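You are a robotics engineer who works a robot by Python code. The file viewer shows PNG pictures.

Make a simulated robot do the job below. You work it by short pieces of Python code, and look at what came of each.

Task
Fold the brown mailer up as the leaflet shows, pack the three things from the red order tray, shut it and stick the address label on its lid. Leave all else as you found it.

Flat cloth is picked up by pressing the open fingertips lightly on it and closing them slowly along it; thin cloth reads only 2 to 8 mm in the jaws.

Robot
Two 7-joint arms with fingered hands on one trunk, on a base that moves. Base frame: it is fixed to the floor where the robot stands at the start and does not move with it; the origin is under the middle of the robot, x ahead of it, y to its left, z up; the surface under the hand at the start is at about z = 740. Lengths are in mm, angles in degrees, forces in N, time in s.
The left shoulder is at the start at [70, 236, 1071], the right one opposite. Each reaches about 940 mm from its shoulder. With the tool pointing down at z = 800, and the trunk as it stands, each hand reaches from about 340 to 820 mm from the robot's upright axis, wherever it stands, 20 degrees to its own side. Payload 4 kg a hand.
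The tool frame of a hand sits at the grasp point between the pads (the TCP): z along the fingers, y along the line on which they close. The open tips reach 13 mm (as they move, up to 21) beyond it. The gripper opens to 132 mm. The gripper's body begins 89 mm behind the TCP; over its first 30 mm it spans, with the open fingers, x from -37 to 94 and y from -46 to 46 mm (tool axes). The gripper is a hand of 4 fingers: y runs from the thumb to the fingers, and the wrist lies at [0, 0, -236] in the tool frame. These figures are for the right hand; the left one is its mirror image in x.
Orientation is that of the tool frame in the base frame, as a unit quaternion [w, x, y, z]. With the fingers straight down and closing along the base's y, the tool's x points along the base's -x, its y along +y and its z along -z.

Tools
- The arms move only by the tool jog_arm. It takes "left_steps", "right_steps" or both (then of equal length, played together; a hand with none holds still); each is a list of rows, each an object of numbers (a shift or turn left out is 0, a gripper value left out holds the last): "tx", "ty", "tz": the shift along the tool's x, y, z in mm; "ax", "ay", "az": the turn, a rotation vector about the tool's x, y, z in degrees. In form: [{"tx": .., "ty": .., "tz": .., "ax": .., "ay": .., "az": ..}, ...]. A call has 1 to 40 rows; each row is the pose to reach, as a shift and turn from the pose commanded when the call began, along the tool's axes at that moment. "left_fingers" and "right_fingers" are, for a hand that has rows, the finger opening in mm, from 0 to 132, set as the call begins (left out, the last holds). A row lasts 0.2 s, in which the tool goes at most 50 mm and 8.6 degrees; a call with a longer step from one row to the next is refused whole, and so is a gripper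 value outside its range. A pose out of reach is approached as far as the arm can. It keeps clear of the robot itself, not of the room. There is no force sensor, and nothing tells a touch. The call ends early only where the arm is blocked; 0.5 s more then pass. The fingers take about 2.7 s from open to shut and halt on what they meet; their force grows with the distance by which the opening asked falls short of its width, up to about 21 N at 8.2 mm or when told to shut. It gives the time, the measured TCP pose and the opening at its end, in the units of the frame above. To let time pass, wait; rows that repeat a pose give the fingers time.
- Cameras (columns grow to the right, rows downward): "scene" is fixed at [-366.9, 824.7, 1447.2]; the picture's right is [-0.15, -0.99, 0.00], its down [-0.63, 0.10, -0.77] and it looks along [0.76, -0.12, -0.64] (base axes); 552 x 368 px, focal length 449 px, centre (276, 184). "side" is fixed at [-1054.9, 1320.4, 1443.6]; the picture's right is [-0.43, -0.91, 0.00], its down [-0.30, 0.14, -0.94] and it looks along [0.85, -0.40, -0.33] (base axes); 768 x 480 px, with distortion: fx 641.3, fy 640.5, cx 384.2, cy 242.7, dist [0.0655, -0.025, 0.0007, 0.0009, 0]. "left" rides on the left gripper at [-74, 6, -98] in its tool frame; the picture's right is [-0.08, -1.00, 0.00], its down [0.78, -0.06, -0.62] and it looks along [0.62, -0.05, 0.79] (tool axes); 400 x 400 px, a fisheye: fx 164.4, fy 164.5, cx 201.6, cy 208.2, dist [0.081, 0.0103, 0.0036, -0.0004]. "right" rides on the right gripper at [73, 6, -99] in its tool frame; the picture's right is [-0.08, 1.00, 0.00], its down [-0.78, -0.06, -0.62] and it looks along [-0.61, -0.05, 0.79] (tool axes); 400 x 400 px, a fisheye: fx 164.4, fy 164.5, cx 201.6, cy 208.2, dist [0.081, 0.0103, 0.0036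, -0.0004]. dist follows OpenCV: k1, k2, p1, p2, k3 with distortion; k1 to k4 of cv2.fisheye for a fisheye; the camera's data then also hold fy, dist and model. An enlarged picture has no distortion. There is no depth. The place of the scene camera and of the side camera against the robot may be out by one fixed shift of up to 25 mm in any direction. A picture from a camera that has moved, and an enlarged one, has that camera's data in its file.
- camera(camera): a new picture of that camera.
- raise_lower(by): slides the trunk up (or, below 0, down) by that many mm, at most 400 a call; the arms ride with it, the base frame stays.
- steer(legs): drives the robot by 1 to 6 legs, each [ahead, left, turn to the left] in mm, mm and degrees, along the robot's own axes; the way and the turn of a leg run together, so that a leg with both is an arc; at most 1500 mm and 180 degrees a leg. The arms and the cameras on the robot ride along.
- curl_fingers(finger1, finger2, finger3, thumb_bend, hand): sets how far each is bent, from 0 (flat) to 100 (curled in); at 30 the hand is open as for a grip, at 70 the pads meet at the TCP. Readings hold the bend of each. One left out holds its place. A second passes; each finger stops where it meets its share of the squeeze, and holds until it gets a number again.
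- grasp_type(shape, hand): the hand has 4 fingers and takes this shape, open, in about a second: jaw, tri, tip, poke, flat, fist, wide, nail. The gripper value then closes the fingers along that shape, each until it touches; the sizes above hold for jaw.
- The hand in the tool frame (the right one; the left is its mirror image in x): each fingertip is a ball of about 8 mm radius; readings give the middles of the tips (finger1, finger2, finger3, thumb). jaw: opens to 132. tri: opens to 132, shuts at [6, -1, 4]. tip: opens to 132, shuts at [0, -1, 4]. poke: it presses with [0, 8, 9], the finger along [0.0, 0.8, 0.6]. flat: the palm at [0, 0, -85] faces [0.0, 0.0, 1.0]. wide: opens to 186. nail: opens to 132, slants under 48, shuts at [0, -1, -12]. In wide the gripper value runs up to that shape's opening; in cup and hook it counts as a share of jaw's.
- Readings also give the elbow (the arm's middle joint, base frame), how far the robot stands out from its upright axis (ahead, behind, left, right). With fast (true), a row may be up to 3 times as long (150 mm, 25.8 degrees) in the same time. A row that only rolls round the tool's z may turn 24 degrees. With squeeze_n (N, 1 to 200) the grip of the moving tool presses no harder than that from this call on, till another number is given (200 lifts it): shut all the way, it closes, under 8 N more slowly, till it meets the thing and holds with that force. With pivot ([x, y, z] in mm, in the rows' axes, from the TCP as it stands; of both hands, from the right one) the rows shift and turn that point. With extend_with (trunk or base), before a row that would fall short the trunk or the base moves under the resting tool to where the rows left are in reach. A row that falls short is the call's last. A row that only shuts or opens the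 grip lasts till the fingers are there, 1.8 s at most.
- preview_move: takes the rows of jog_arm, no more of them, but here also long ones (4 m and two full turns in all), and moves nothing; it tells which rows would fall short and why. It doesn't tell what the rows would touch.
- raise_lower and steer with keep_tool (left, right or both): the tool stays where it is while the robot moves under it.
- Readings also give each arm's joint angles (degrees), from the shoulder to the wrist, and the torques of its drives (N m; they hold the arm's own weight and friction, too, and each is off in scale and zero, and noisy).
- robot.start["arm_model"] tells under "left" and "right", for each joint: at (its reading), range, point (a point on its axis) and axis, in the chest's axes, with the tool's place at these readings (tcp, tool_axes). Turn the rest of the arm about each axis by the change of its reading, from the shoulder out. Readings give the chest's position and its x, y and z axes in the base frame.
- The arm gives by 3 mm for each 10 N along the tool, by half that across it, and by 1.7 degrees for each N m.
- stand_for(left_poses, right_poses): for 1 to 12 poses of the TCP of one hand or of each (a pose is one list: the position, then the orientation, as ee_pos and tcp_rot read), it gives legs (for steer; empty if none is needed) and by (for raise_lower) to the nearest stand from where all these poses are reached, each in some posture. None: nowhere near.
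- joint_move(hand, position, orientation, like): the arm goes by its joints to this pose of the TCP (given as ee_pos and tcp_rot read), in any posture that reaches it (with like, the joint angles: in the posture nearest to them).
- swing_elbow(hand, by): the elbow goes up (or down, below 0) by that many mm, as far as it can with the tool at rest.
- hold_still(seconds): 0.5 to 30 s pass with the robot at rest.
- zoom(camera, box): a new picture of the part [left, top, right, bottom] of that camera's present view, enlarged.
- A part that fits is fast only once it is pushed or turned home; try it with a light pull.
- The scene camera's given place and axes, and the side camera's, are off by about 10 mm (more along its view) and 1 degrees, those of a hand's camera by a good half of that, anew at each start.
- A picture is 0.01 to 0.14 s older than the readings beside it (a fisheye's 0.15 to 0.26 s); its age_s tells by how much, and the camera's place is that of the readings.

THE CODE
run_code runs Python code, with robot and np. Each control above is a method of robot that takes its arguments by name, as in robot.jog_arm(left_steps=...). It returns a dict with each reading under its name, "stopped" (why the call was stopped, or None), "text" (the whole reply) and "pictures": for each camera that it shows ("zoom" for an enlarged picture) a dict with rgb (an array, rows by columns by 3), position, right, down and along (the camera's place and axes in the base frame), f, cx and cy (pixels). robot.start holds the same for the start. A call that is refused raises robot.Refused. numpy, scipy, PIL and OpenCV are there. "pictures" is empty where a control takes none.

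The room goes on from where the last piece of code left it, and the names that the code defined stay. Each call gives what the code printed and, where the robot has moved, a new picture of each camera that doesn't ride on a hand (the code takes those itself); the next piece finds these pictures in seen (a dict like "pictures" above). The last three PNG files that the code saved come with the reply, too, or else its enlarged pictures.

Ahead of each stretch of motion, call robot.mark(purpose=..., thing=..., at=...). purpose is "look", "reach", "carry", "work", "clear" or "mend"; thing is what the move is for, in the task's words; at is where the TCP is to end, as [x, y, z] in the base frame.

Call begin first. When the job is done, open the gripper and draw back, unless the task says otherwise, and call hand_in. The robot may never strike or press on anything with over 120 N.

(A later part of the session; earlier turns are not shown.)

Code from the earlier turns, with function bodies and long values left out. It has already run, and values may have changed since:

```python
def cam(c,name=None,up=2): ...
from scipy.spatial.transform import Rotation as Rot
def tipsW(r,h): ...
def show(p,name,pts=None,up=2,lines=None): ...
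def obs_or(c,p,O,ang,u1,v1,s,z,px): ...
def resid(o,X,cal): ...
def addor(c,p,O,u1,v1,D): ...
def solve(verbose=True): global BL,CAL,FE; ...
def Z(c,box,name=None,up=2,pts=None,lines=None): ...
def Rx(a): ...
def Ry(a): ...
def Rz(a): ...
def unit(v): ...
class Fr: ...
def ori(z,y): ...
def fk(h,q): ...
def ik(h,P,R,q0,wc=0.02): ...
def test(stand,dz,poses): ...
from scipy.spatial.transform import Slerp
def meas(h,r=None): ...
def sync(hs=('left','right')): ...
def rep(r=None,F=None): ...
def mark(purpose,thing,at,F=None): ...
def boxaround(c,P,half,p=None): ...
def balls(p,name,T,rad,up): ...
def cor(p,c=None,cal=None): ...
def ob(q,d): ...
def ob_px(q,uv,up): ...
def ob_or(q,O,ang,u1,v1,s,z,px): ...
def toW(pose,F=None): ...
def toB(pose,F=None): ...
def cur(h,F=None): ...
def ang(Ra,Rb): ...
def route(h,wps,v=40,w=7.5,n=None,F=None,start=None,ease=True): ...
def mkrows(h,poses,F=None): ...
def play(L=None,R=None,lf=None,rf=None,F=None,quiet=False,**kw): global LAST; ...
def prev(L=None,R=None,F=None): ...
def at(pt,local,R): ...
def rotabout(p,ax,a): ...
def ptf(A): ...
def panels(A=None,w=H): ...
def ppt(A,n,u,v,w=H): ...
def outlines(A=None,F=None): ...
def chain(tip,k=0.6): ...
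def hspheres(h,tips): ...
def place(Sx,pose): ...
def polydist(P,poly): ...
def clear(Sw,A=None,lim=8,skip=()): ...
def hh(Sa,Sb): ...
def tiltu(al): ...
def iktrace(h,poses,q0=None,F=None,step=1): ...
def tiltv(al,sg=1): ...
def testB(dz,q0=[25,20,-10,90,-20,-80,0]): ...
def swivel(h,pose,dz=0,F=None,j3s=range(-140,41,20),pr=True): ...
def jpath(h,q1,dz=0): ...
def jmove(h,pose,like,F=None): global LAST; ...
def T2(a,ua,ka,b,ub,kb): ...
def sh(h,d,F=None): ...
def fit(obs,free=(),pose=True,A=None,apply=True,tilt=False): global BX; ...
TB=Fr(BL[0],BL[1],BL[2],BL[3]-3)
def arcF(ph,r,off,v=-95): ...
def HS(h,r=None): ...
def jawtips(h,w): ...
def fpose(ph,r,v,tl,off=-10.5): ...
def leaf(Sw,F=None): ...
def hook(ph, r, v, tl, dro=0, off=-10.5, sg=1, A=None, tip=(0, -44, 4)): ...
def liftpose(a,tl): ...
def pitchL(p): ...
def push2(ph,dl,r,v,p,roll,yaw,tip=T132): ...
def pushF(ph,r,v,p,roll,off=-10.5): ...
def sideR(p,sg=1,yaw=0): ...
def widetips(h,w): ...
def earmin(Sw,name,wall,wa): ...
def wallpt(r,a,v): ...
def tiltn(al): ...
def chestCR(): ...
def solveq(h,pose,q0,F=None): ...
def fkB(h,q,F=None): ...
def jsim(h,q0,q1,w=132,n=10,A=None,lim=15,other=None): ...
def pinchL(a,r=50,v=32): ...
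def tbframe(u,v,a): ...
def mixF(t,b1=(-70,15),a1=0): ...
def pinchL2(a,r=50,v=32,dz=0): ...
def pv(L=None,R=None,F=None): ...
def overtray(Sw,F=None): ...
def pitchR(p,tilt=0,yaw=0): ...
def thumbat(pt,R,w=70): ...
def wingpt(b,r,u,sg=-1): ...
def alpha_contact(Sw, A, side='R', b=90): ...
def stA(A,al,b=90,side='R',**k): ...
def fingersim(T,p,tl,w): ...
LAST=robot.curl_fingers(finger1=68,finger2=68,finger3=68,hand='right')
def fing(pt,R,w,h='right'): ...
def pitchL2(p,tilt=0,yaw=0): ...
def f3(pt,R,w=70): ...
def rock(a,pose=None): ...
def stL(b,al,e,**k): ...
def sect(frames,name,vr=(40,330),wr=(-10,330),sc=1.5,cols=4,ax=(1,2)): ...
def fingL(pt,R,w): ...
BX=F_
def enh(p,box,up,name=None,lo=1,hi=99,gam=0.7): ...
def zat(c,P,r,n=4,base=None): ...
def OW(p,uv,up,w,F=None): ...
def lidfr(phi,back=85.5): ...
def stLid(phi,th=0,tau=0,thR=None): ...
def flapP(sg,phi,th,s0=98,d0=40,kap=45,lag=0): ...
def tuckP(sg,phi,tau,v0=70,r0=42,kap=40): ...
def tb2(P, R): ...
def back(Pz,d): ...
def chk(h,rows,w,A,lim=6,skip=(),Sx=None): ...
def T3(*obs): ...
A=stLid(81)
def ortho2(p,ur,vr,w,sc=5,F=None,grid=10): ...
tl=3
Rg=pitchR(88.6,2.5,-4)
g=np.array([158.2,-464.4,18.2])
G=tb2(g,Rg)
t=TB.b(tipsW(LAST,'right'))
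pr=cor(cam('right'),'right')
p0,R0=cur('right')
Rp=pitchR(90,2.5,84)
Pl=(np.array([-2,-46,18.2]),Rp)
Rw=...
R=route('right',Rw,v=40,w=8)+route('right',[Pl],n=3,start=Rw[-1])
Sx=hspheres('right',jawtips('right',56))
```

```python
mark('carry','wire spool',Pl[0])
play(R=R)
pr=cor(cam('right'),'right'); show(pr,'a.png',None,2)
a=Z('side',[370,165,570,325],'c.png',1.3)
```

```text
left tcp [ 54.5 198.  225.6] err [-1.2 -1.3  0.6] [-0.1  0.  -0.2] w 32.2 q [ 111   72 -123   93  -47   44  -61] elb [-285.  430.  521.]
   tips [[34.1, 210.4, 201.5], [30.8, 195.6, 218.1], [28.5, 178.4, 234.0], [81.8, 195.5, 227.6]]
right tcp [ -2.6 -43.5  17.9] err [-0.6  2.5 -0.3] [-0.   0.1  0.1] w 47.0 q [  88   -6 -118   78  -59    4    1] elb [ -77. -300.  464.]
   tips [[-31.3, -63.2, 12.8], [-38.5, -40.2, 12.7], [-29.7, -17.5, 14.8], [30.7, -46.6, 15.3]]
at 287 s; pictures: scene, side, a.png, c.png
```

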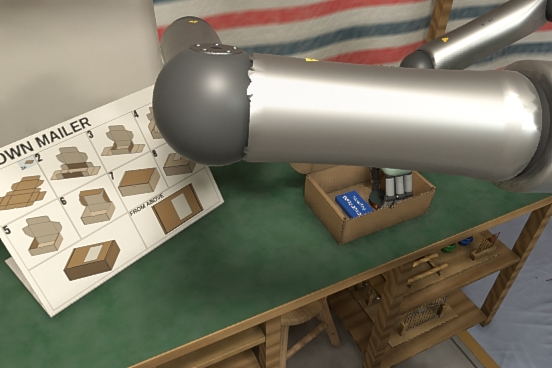

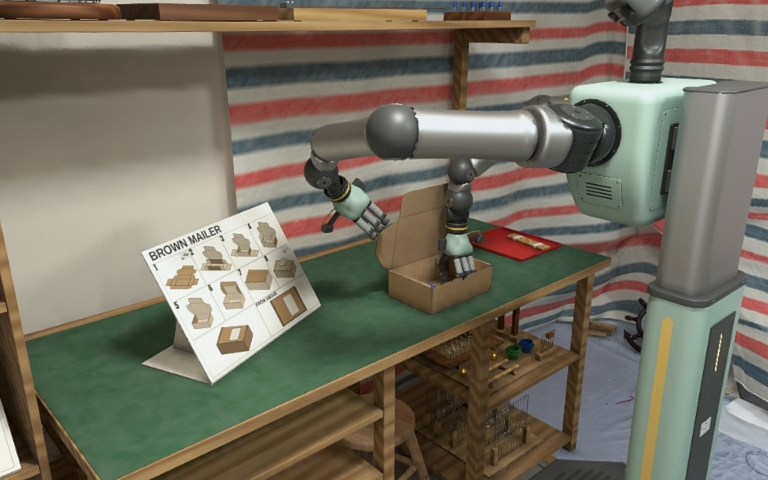

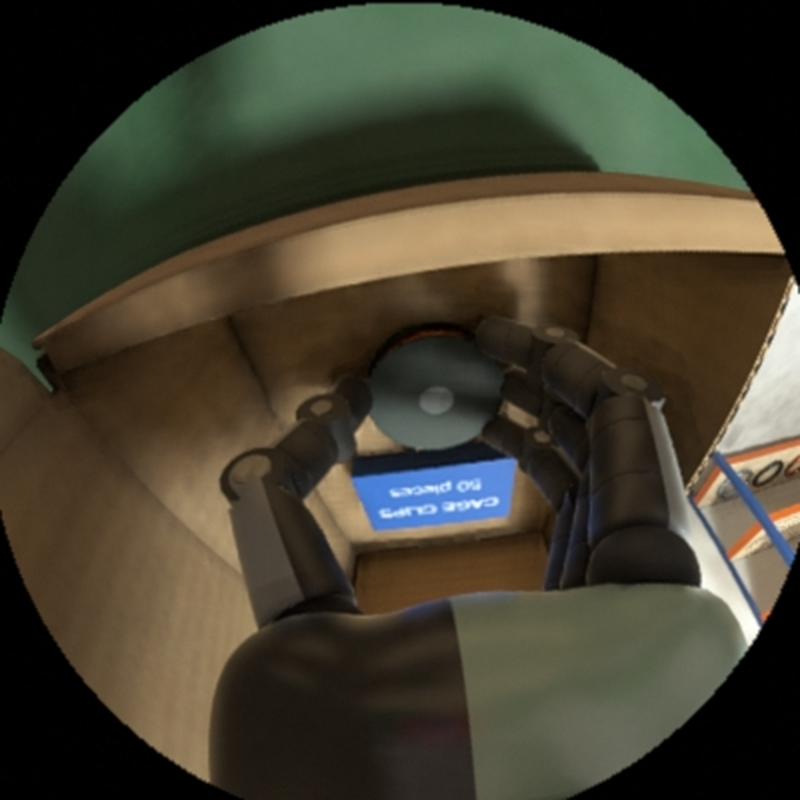

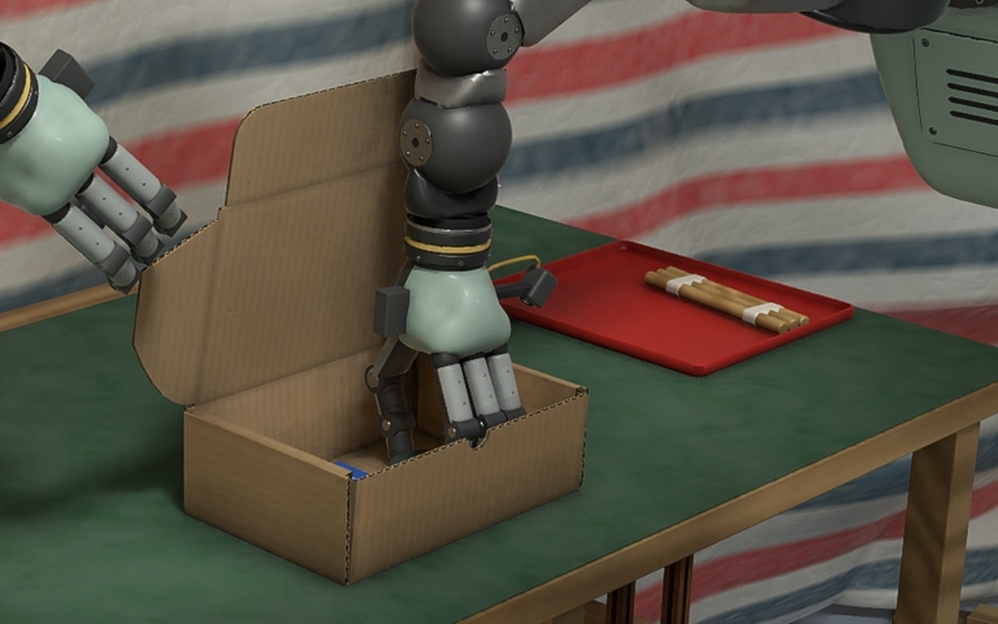

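```python
p0,R0=cur('right')
Rg=pitchR(88.6,0.5,-8);g=np.array([37.0,-451.3,17.0]);G=tb2(g,Rg)
Rw=[(p0+(0,0,18),R0),(np.array([-5,-46,55.]),pitchR(92,2.5,84)),(np.array([-18,-56,100.]),pitchR(94,2.5,84)),(np.array([-22,-135,118.]),pitchR(94,3,76)),(np.array([15,-300,118.]),pitchR(92,3,38)),tb2(g+(-8,25,66),pitchR(89,1,-3)),tb2(g+(0,0,28),Rg)]
R=[(p0,R0),(p0+(0,0,2),R0)]+route('right',Rw,v=44,w=8.2,start=(p0+(0,0,2),R0))
print(len(R),pv(None,R+route('right',[G],n=4,start=Rw[-1])));chk('right',R,63,A,5)
mark('reach','bundle of dowels in the red order tray',G[0])
play(R=R,rf=63)
pr=cor(cam('right'),'right'); show(pr,'a.png',[TB.w(x) for x in ((37,-451.6,16),(80.7,-457.7,16),(-6.5,-445.5,16))],2.5);ptr5=pr
a=Z('side',[370,165,570,325],'c.png',1.3)
print(TB.b(tipsW(LAST,'right')).round(1))
```

```text
18 every row is in reach
  right 0 [ -2. -46.  18.] {'base': ('tip1', 1.1), 'table': ('tip1', 4.1)}
  right 1 [ -2. -46.  20.] {'base': ('tip1', 3.1)}
left tcp [ 55.1 198.4 225.4] err [-0.5 -0.8  0.4] [-0.1  0.  -0.2] w 32.2 q [ 111   72 -123   93  -47   44  -61] elb [-287.  430.  519.]
   tips [[34.7, 210.9, 201.3], [31.5, 196.0, 217.9], [29.1, 178.8, 233.8], [82.5, 195.9, 227.4]]
right tcp [  84.  -508.1   44.4] err [-0.1 -2.8 -0.6] [-0.3 -0.   0.3] w 62.4 q [  90   48 -116   79  -64    6   39] elb [-169. -601.  476.]
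   tips [[66.8, -466.6, 39.7], [88.6, -469.0, 38.8], [112.1, -471.1, 40.0], [78.7, -548.8, 41.2]]
[[  19.7 -412.6   39.7]
 [  41.5 -415.1   38.8]
 [  65.  -417.2   40. ]
 [  31.4 -494.8   41.2]]
at 292 s; pictures: scene, side, a.png, c.png
```

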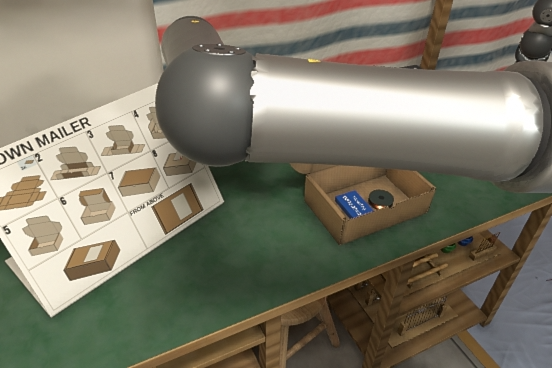

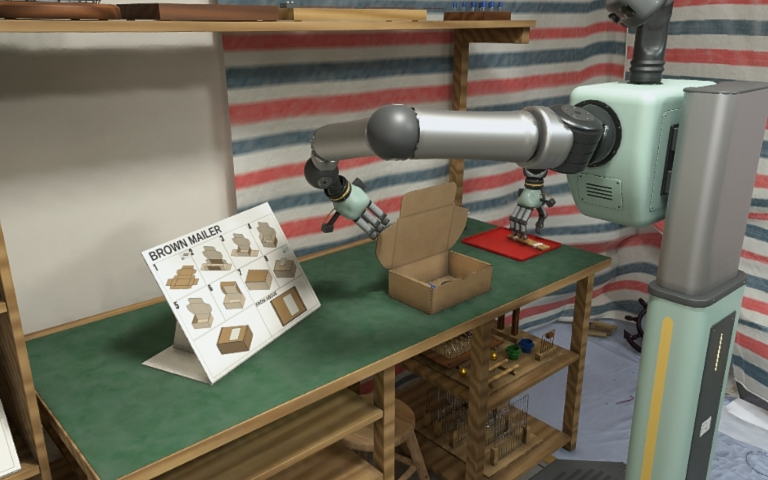

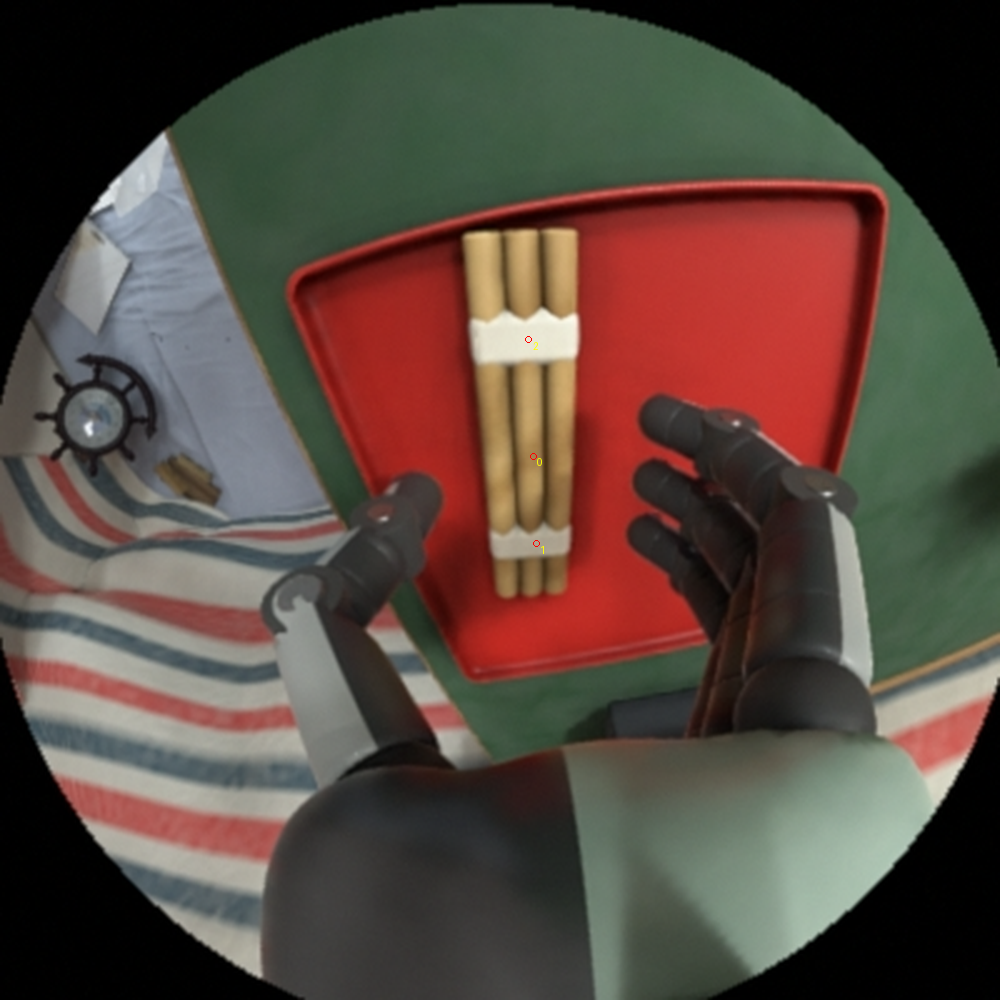

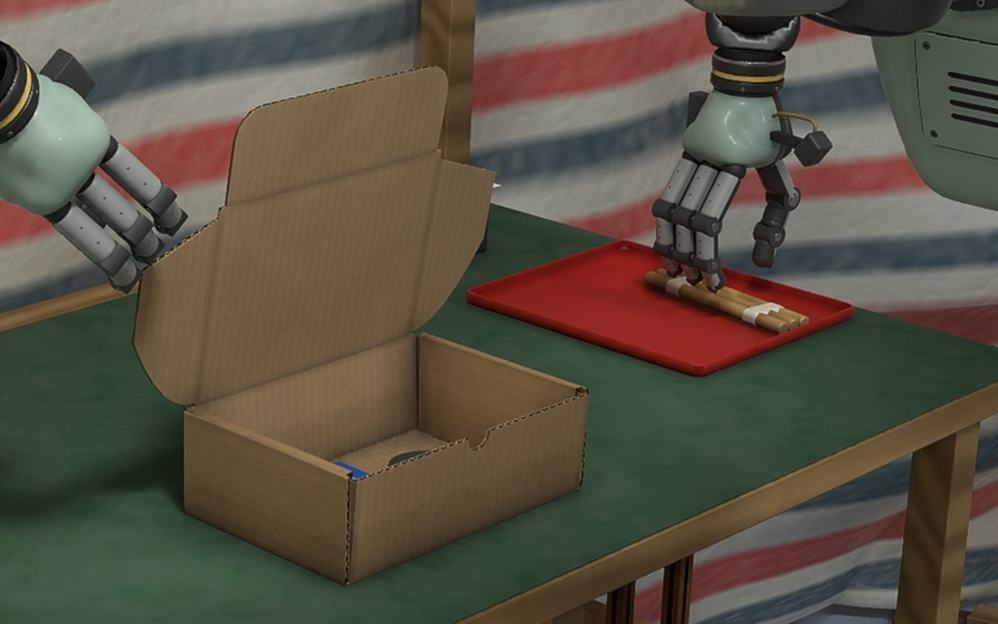

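```python
Rg=pitchR(88.3,0.5,-8);g=np.array([37.0,-451.0,18.0]);G=tb2(g,Rg)
play(R=route('right',[G],n=4),rf=50,quiet=True)
t=TB.b(tipsW(LAST,'right'));print(t.round(1),LAST['right_gripper_width'])
if t[:,2].max()<15.5:
    play(R=[cur('right')],rf=24,quiet=True);print(LAST['right_gripper_width'],TB.b(tipsW(LAST,'right')).round(1))
pr=cor(cam('right'),'right'); show(pr,'a.png',None,2)
ts=Z('side',[495,217,555,257],'c.png',1.3)
```

```text
[[  19.9 -413.2   13.6]
 [  42.6 -416.2   13.5]
 [  65.1 -419.6   14.8]
 [  33.1 -483.7   14.3]] 49.8
32.9 [[  18.5 -423.2   14.3]
 [  40.9 -426.7   13.1]
 [  63.5 -430.6   14.1]
 [  33.3 -475.1   14.2]]
at 295 s; pictures: scene, side, a.png, c.png
```

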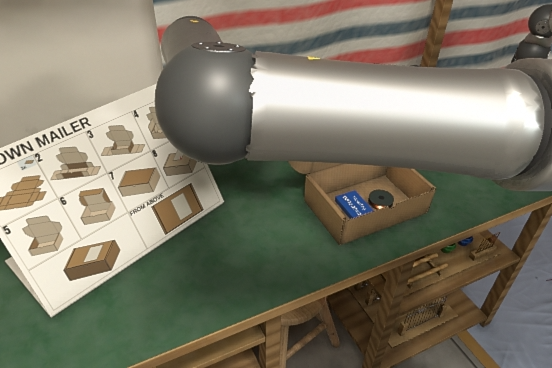

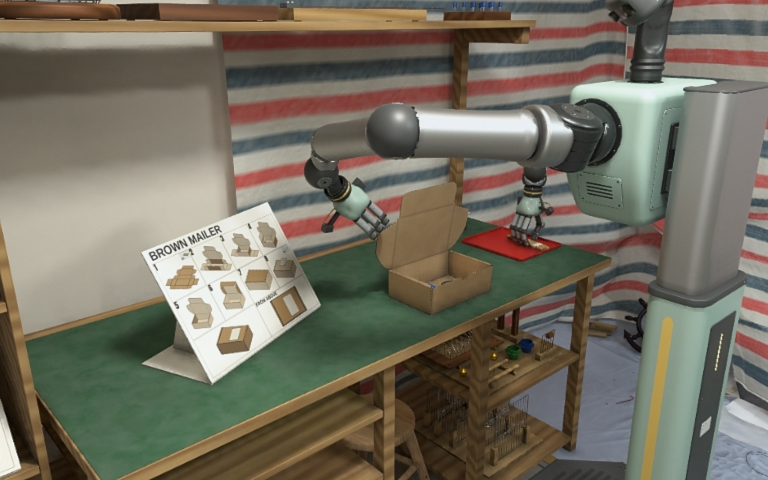

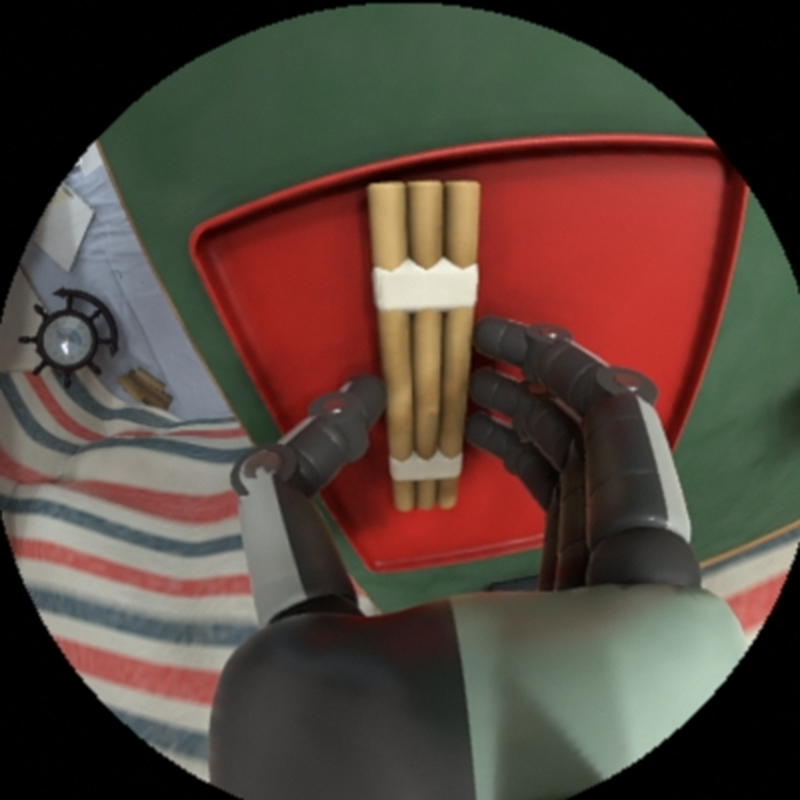

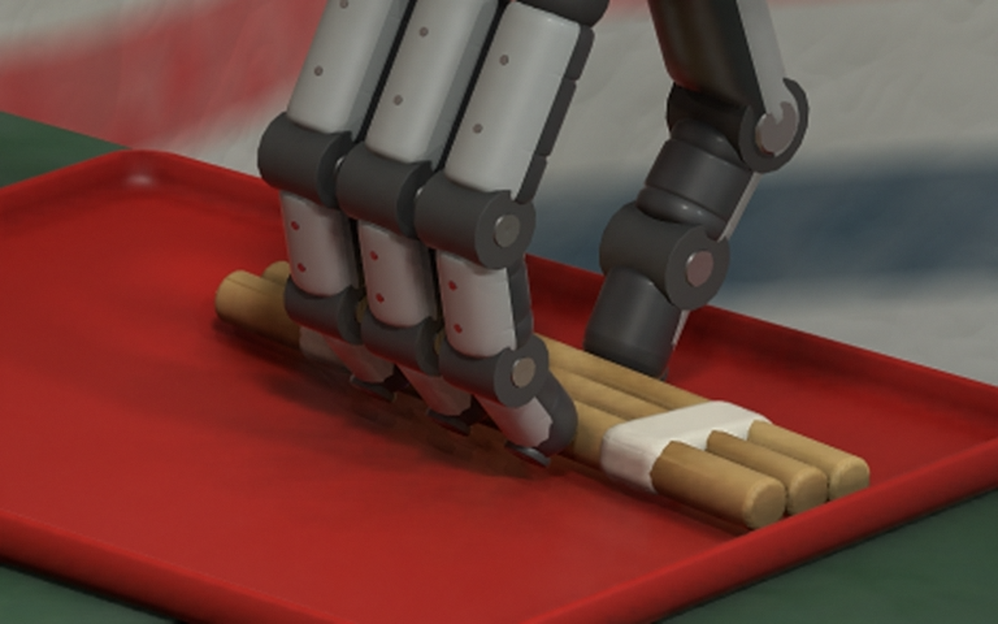

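```python
p0,R0=cur('right')
Rp=pitchR(89.5,0.5,90)
Pl=(np.array([-4,-8,31.6]),Rp)
up=(p0+(2,0,26),R0)
Rw=[(p0+(-10,45,95),pitchR(90,2,6)),(np.array([15,-310,130.]),pitchR(92,2,48)),(np.array([-22,-150,126.]),pitchR(94,1,86)),(np.array([-20,-30,116.]),pitchR(94,.5,90)),(np.array([-10,-9,74.]),pitchR(93,.5,90)),(Pl[0]+(0,0,16),pitchR(91,.5,90))]
R1=route('right',[up],n=3)
R=route('right',Rw,v=40,w=8,start=up)+route('right',[Pl],n=3,start=Rw[-1])
Sx=hspheres('right',jawtips('right',34));Sx=np.vstack([Sx,[[x,y,8,6,4] for x in np.linspace(-74,74,9) for y in (-12,12)]])
print(len(R),pv(None,R1+R));chk('right',R,34,A,8,Sx=Sx)
print(clear(place(hspheres('right',jawtips('right',48)),Pl),A,12))
mark('carry','bundle of dowels',Pl[0])
play(R=R1,quiet=True);print(LAST['right_gripper_width'])
ts=Z('side',[495,207,565,257],'c.png',1.2)
```

```text
22 every row is in reach
  right 18 [-4. -8. 48.] {'tuck': ('wrist', 7.8)}
  right 19 [-4. -8. 42.] {'tuck': ('wrist', 6.6)}
  right 20 [-4. -8. 37.] {'tuck': ('wrist', 5.4)}
  right 21 [-4. -8. 32.] {'tuck': ('wrist', 4.2)}
{'tuck': ('wrist', 4.2)}
32.8
at 297 s; pictures: scene, side, c.png
```

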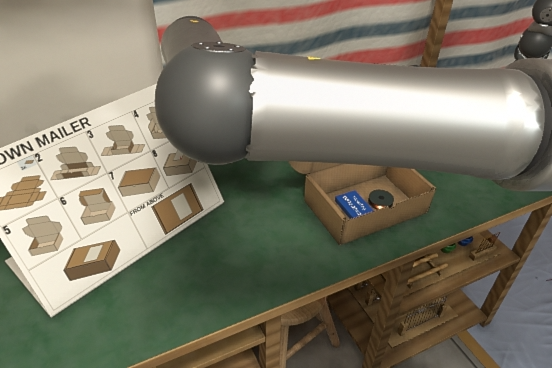

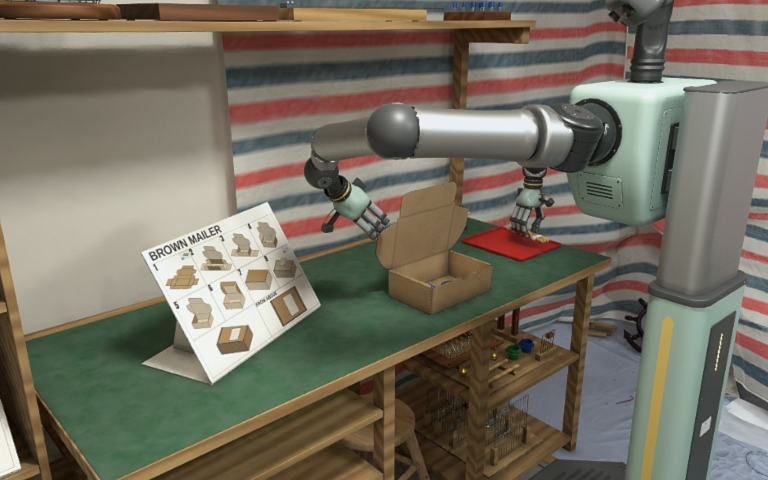

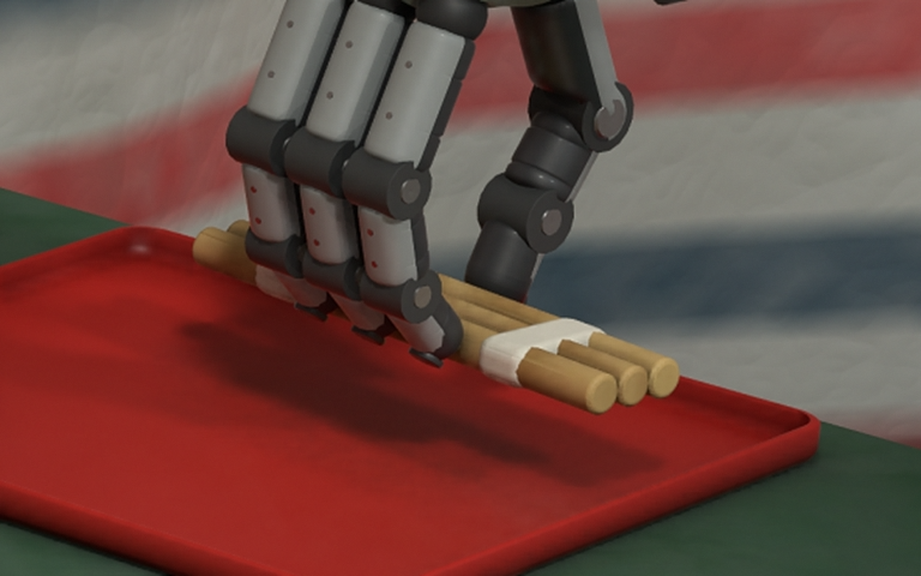

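```python
play(R=R)
pr=cor(cam('right'),'right'); show(pr,'a.png',None,2)
a=Z('side',[370,165,570,325],'c.png',1.3)
sc=Z('scene',[290,150,450,255],'b.png',1.6)
```

```text
left tcp [ 55.  199.1 225.5] err [-0.7 -0.2  0.5] [-0.1  0.  -0.2] w 32.2 q [ 111   72 -123   93  -47   44  -61] elb [-281.  430.  519.]
   tips [[34.6, 211.5, 201.4], [31.3, 196.6, 218.0], [29.0, 179.5, 233.9], [82.4, 196.6, 227.5]]
right tcp [-3.4 -8.3 32.5] err [ 0.6 -0.3  0.9] [-0.1  0.1 -0.1] w 32.8 q [  88  -13 -117   70  -64    8   -6] elb [ -87. -260.  465.]
   tips [[-26.3, -31.0, 28.4], [-26.1, -8.3, 27.2], [-26.5, 14.7, 27.4], [21.6, -8.8, 29.5]]
at 302 s; pictures: scene, side, a.png, c.png, b.png
```

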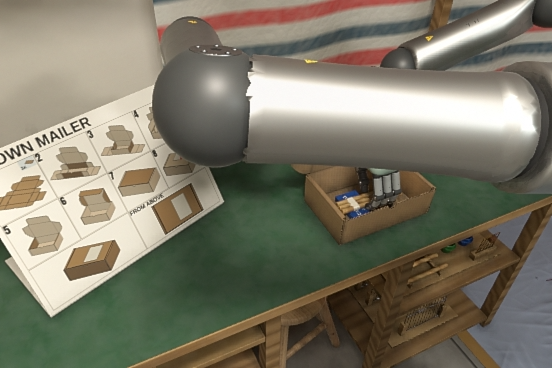

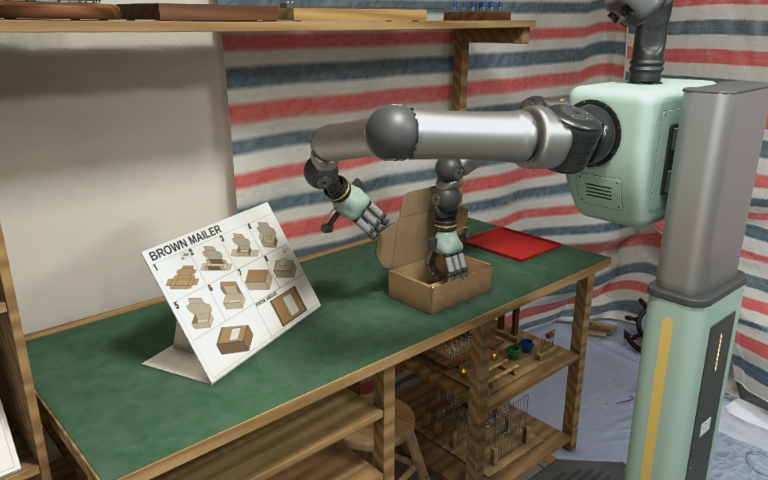

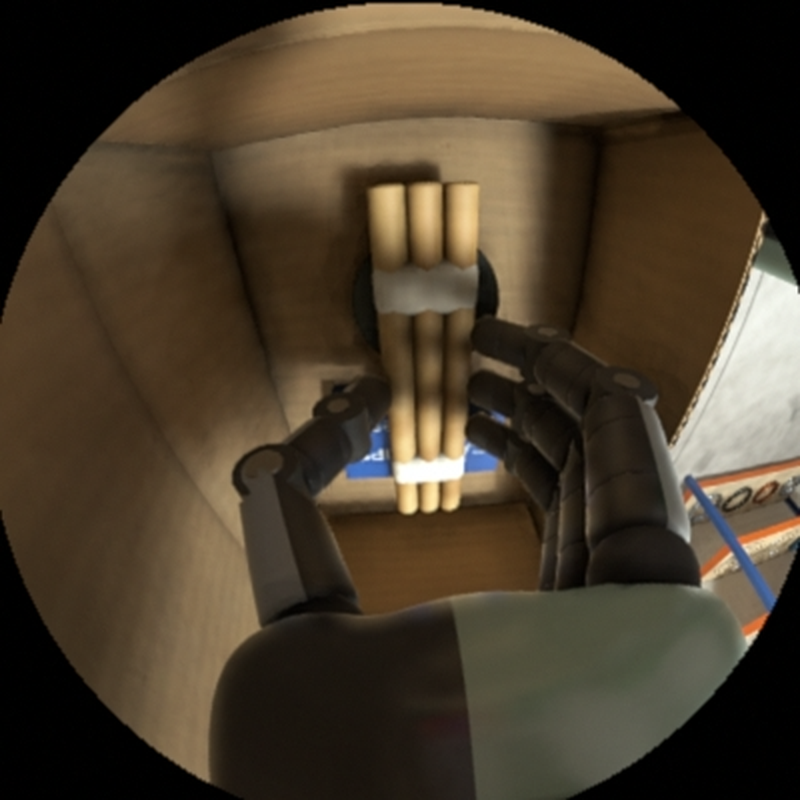

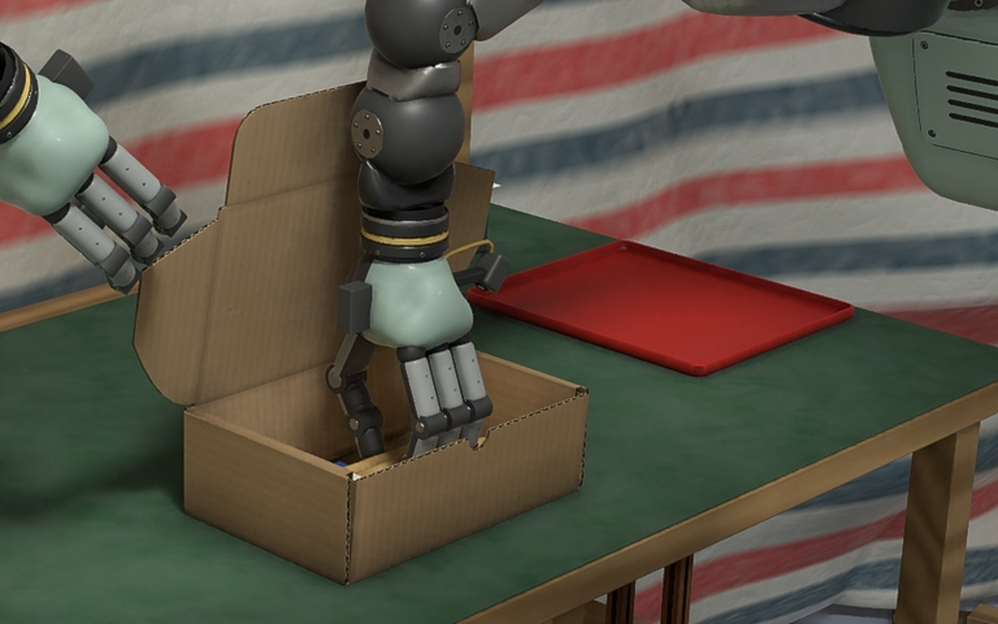

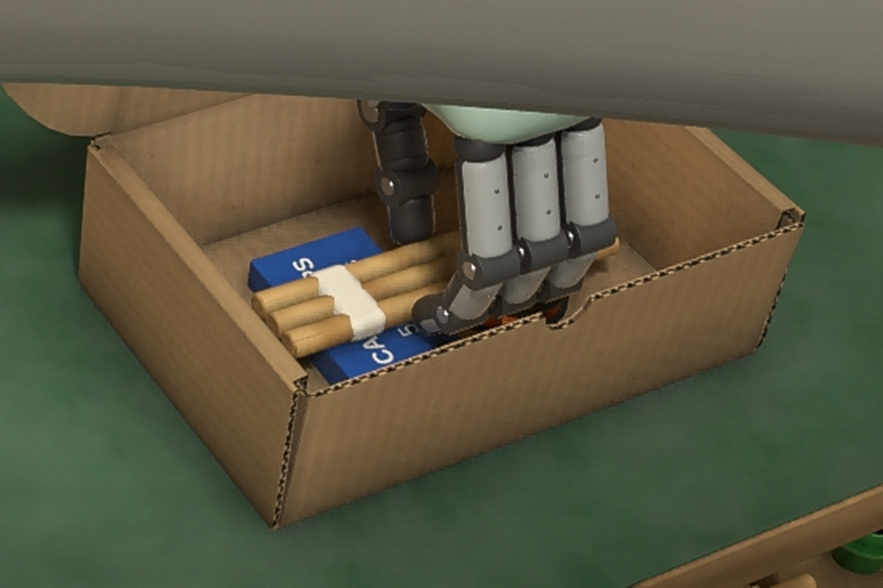

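```python
A=stLid(81)
p0,R0=cur('right')
waitR=back(flapP(-1,81,0),72)
mid=Slerp([0,1],Rot.from_matrix([R0,waitR[1]]))
Rw=[(p0+(-1,0,16),pitchR(91,.5,90)),(np.array([-12,-12,76.]),pitchR(93,.5,90)),(np.array([-24,-45,120.]),pitchR(94,2,90)),(np.array([-22,-150,165.]),Rx(15)@pitchR(94,2,90)),(np.array([5,-208,208.]),mid(.8).as_matrix()),waitR]
R=[(p0,R0),(p0+(0,0,1),R0)]+route('right',Rw,v=40,w=8,start=(p0+(0,0,1),R0))
TK=tuckP(1,81,0)
Lw=[(back(TK,45)[0]+(0,25,-8),TK[1]),TK]
L=[cur('left')]*(len(R)-9)+route('left',Lw,n=9)
print(len(R),pv(L,R));chk('right',R,44,A,9);chk('left',L,32,A,9)
Lf=[tuckP(1,81+4*t/110,t) for t in np.linspace(0,110,17)[1:]]
print(pv(L[-9:]+Lf,None))
chk('left',Lf,3,lambda i:stLid(81+4*(i+1)/16,0,110*(i+1)/16),9,skip=('tuck',))
# full flap sequence, both hands
def flapseq(sg):
    return [flapP(sg,81,t) for t in np.linspace(0,98,14)]+[flapP(sg,p,98) for p in np.linspace(81,46,6)[1:]]
print(pv(route('left',[flapP(1,81,0)])+flapseq(1),None))
Rr=R+route('right',[flapP(-1,81,0)],start=R[-1])+flapseq(-1)
print(len(Rr),pv(None,Rr[::2]+[Rr[-1]]))
```

```text
13 every row is in reach
  right 0 [-4. -8. 32.] {'tuck': ('wrist', 4.2)}
  right 1 [-4. -8. 33.] {'tuck': ('wrist', 4.1)}
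  right 2 [-5. -8. 48.] {'tuck': ('wrist', 9.0)}
every row is in reach
every row is in reach
36 right hand would fall short: row 18, 19 (row 18: joint 6 at its end (1 is at the shoulder); short by 11.0 mm and 6.0 degrees; another posture of the arm reaches the last pose; with extend_with the robot looks for a place from whic
at 302 s; pictures: scene, side
```

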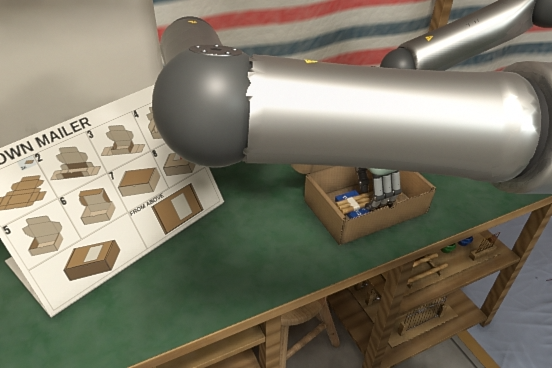

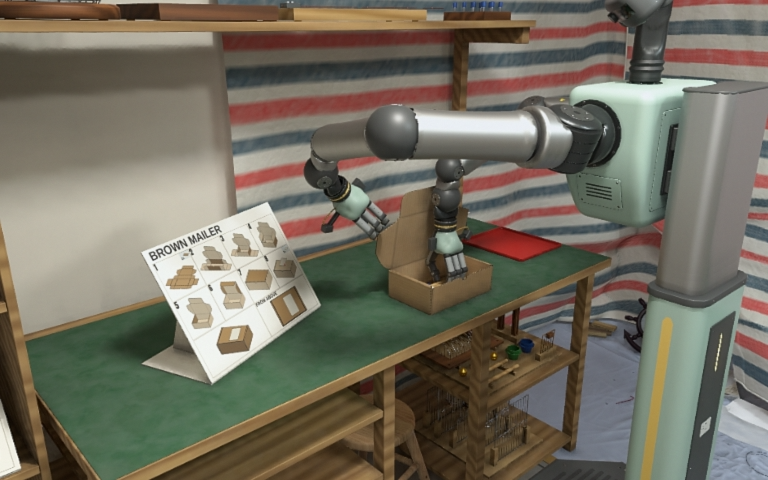

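```python
mark('reach','tuck flap of the lid',TK[0])
play(L=L,R=R,rf=44)
a=Z('side',[350,130,550,325],'c.png',1.4)
pl=cor(cam('left'),'left'); show(pl,'b.png',None,2,outlines(A))
pr=cor(cam('right'),'right'); show(pr,'a.png',None,2,outlines(A))
```

```text
left tcp [ 52.4  70.5 266. ] err [0.5 0.5 1.1] [-0.2  0.1  0.4] w 32.2 q [ 112   64 -116  108  -45   29  -39] elb [-253.  410.  547.]
   tips [[31.2, 84.5, 243.4], [28.6, 68.2, 258.8], [27.0, 49.7, 273.2], [79.8, 68.6, 267.3]]
right tcp [  57.4 -195.4  222.6] err [-1.1  1.7 -0.7] [-0.2  0.1  0.1] w 44.1 q [  94   52 -103  108  -37   17  -32] elb [-182. -614.  499.]
   tips [[30.9, -207.6, 198.9], [28.1, -191.4, 213.8], [26.1, -175.7, 229.7], [88.6, -193.1, 224.7]]
at 307 s; pictures: scene, side, c.png, b.png, a.png
```

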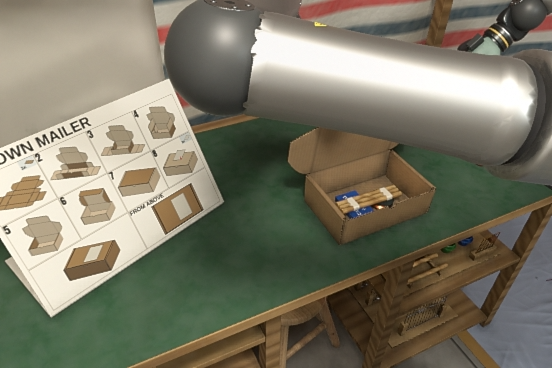

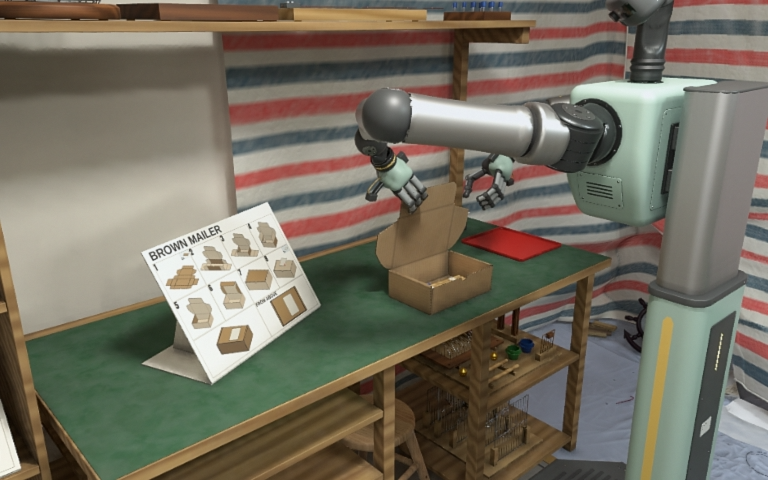

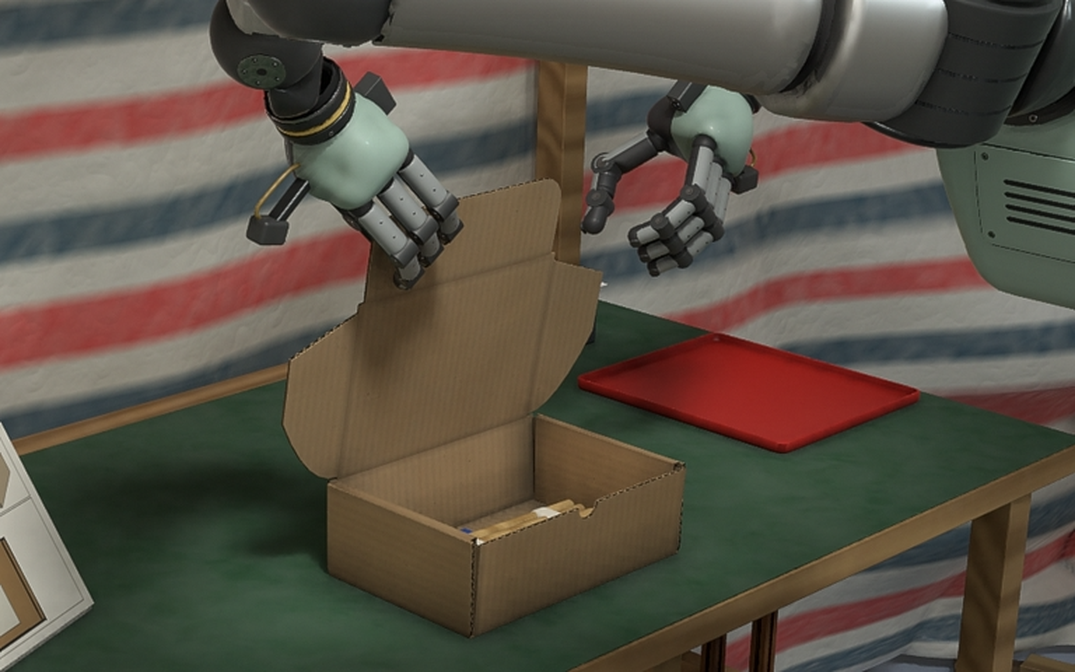

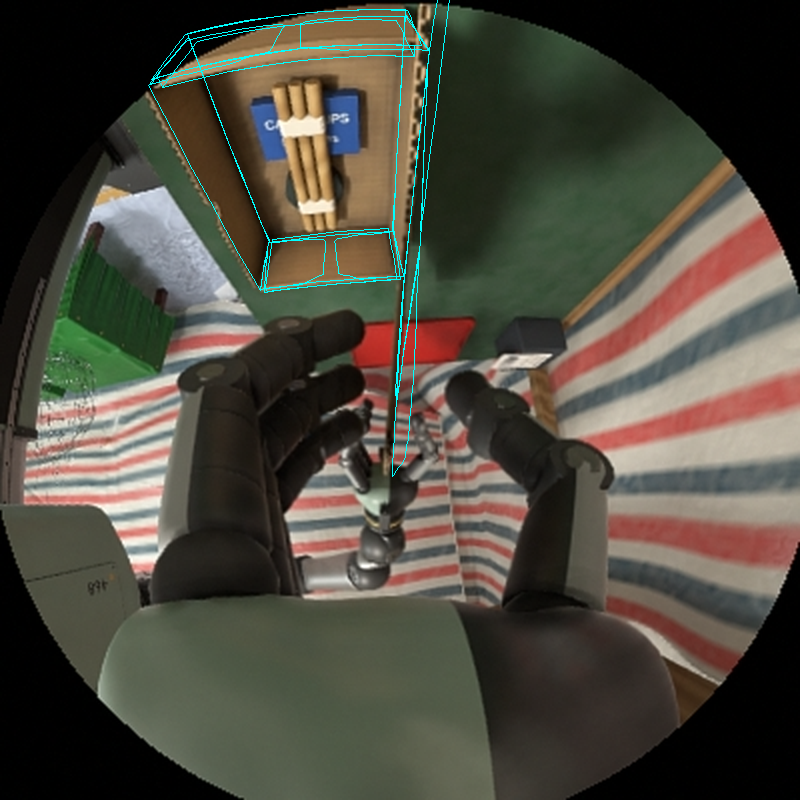

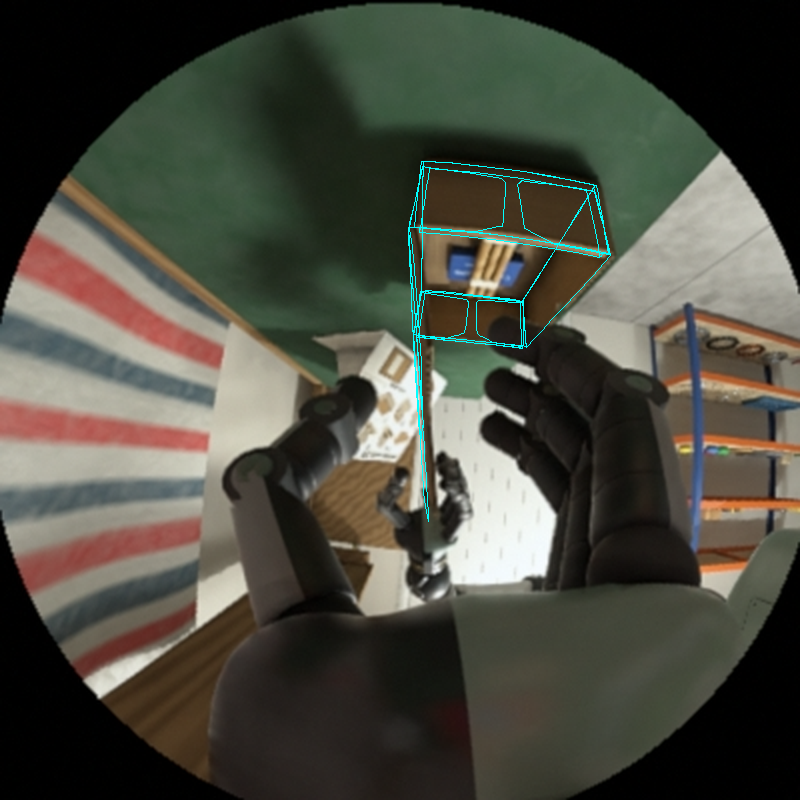

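```python
mark('work','tuck flap of the lid',tuckP(1,85,110)[0])
play(L=[cur('left')],lf=0,quiet=True);print(LAST['left_gripper_width'],BX.b(tipsW(LAST,'left')).round(1))
ts_=[4,11,19,27,35,43,50,54]
play(L=[tuckP(1,81+2*t/110,t) for t in ts_])
a=Z('side',[350,130,550,325],'c.png',1.4,lines=outlines(stLid(82,0,54)))
pr=cor(cam('right'),'right'); show(pr,'a.png',None,2,outlines(stLid(82,0,54)))
```

```text
0.0 [[ 48.4  85.2 247.3]
 [ 46.   67.1 261.5]
 [ 43.2  48.5 275.8]
 [ 63.8  68.9 264.6]]
left tcp [ 24.1  70.9 241.6] err [ 0.2  0.9 -1.9] [-0.2  0.6 -0.3] w 0.0 q [  92   87 -124  132    3   -5  -91] elb [-373.  452.  476.]
   tips [[37.1, 84.9, 223.4], [24.9, 67.4, 234.5], [12.4, 50.5, 245.1], [31.7, 68.3, 249.1]]
right tcp [  57.6 -195.4  222.5] err [-0.9  1.7 -0.8] [-0.2  0.1  0.1] w 44.1 q [  94   52 -103  108  -37   17  -32] elb [-182. -614.  499.]
   tips [[31.1, -207.5, 198.8], [28.3, -191.4, 213.7], [26.3, -175.6, 229.6], [88.9, -193.1, 224.6]]
at 311 s; pictures: scene, side, c.png, a.png
```

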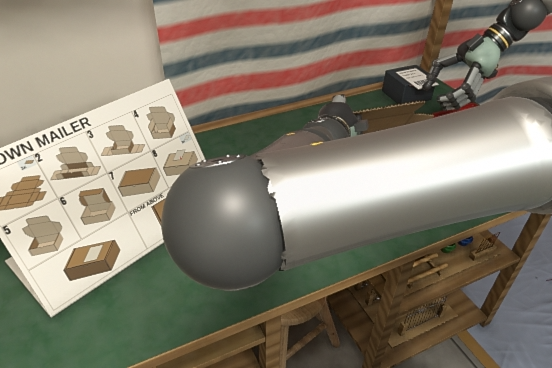

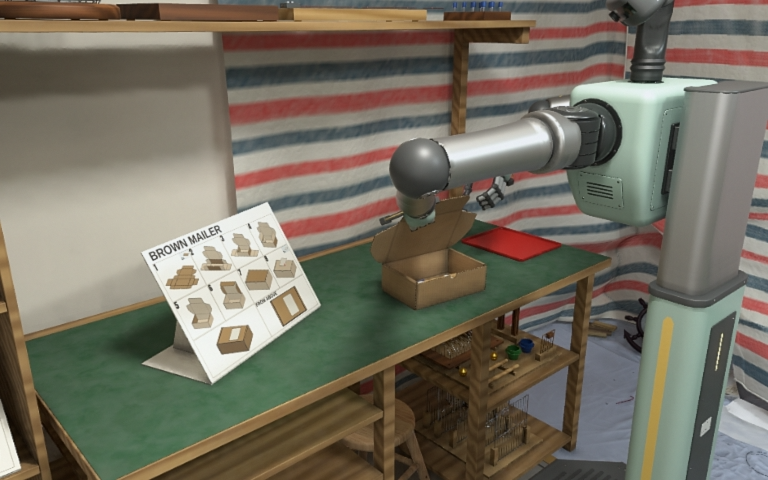

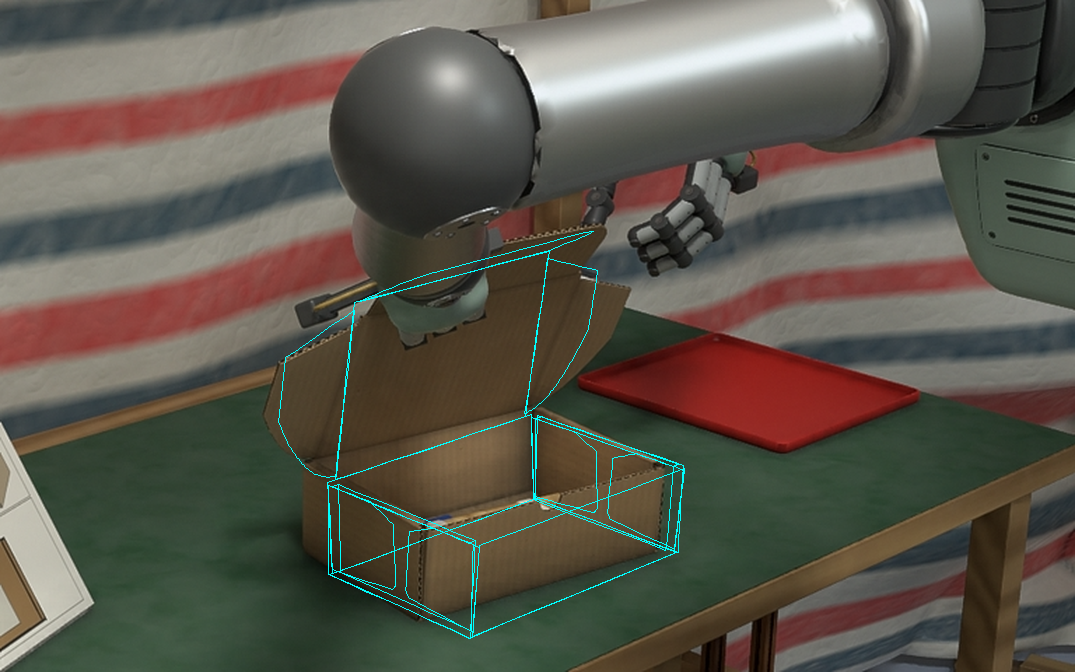

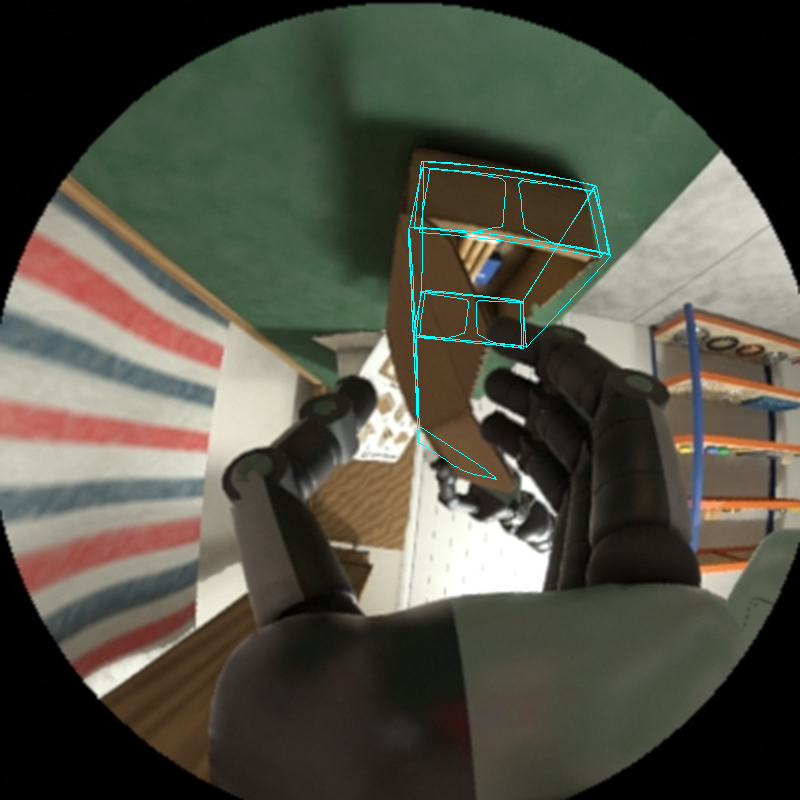

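```python
a=Z('side',[360,180,510,320],'c.png',1.6)
pl=cor(cam('left'),'left'); show(pl,'b.png',None,2.5)
show(pr,'a.png',None,2.5)
```

```text
at 311 s; pictures: c.png, b.png, a.png
```

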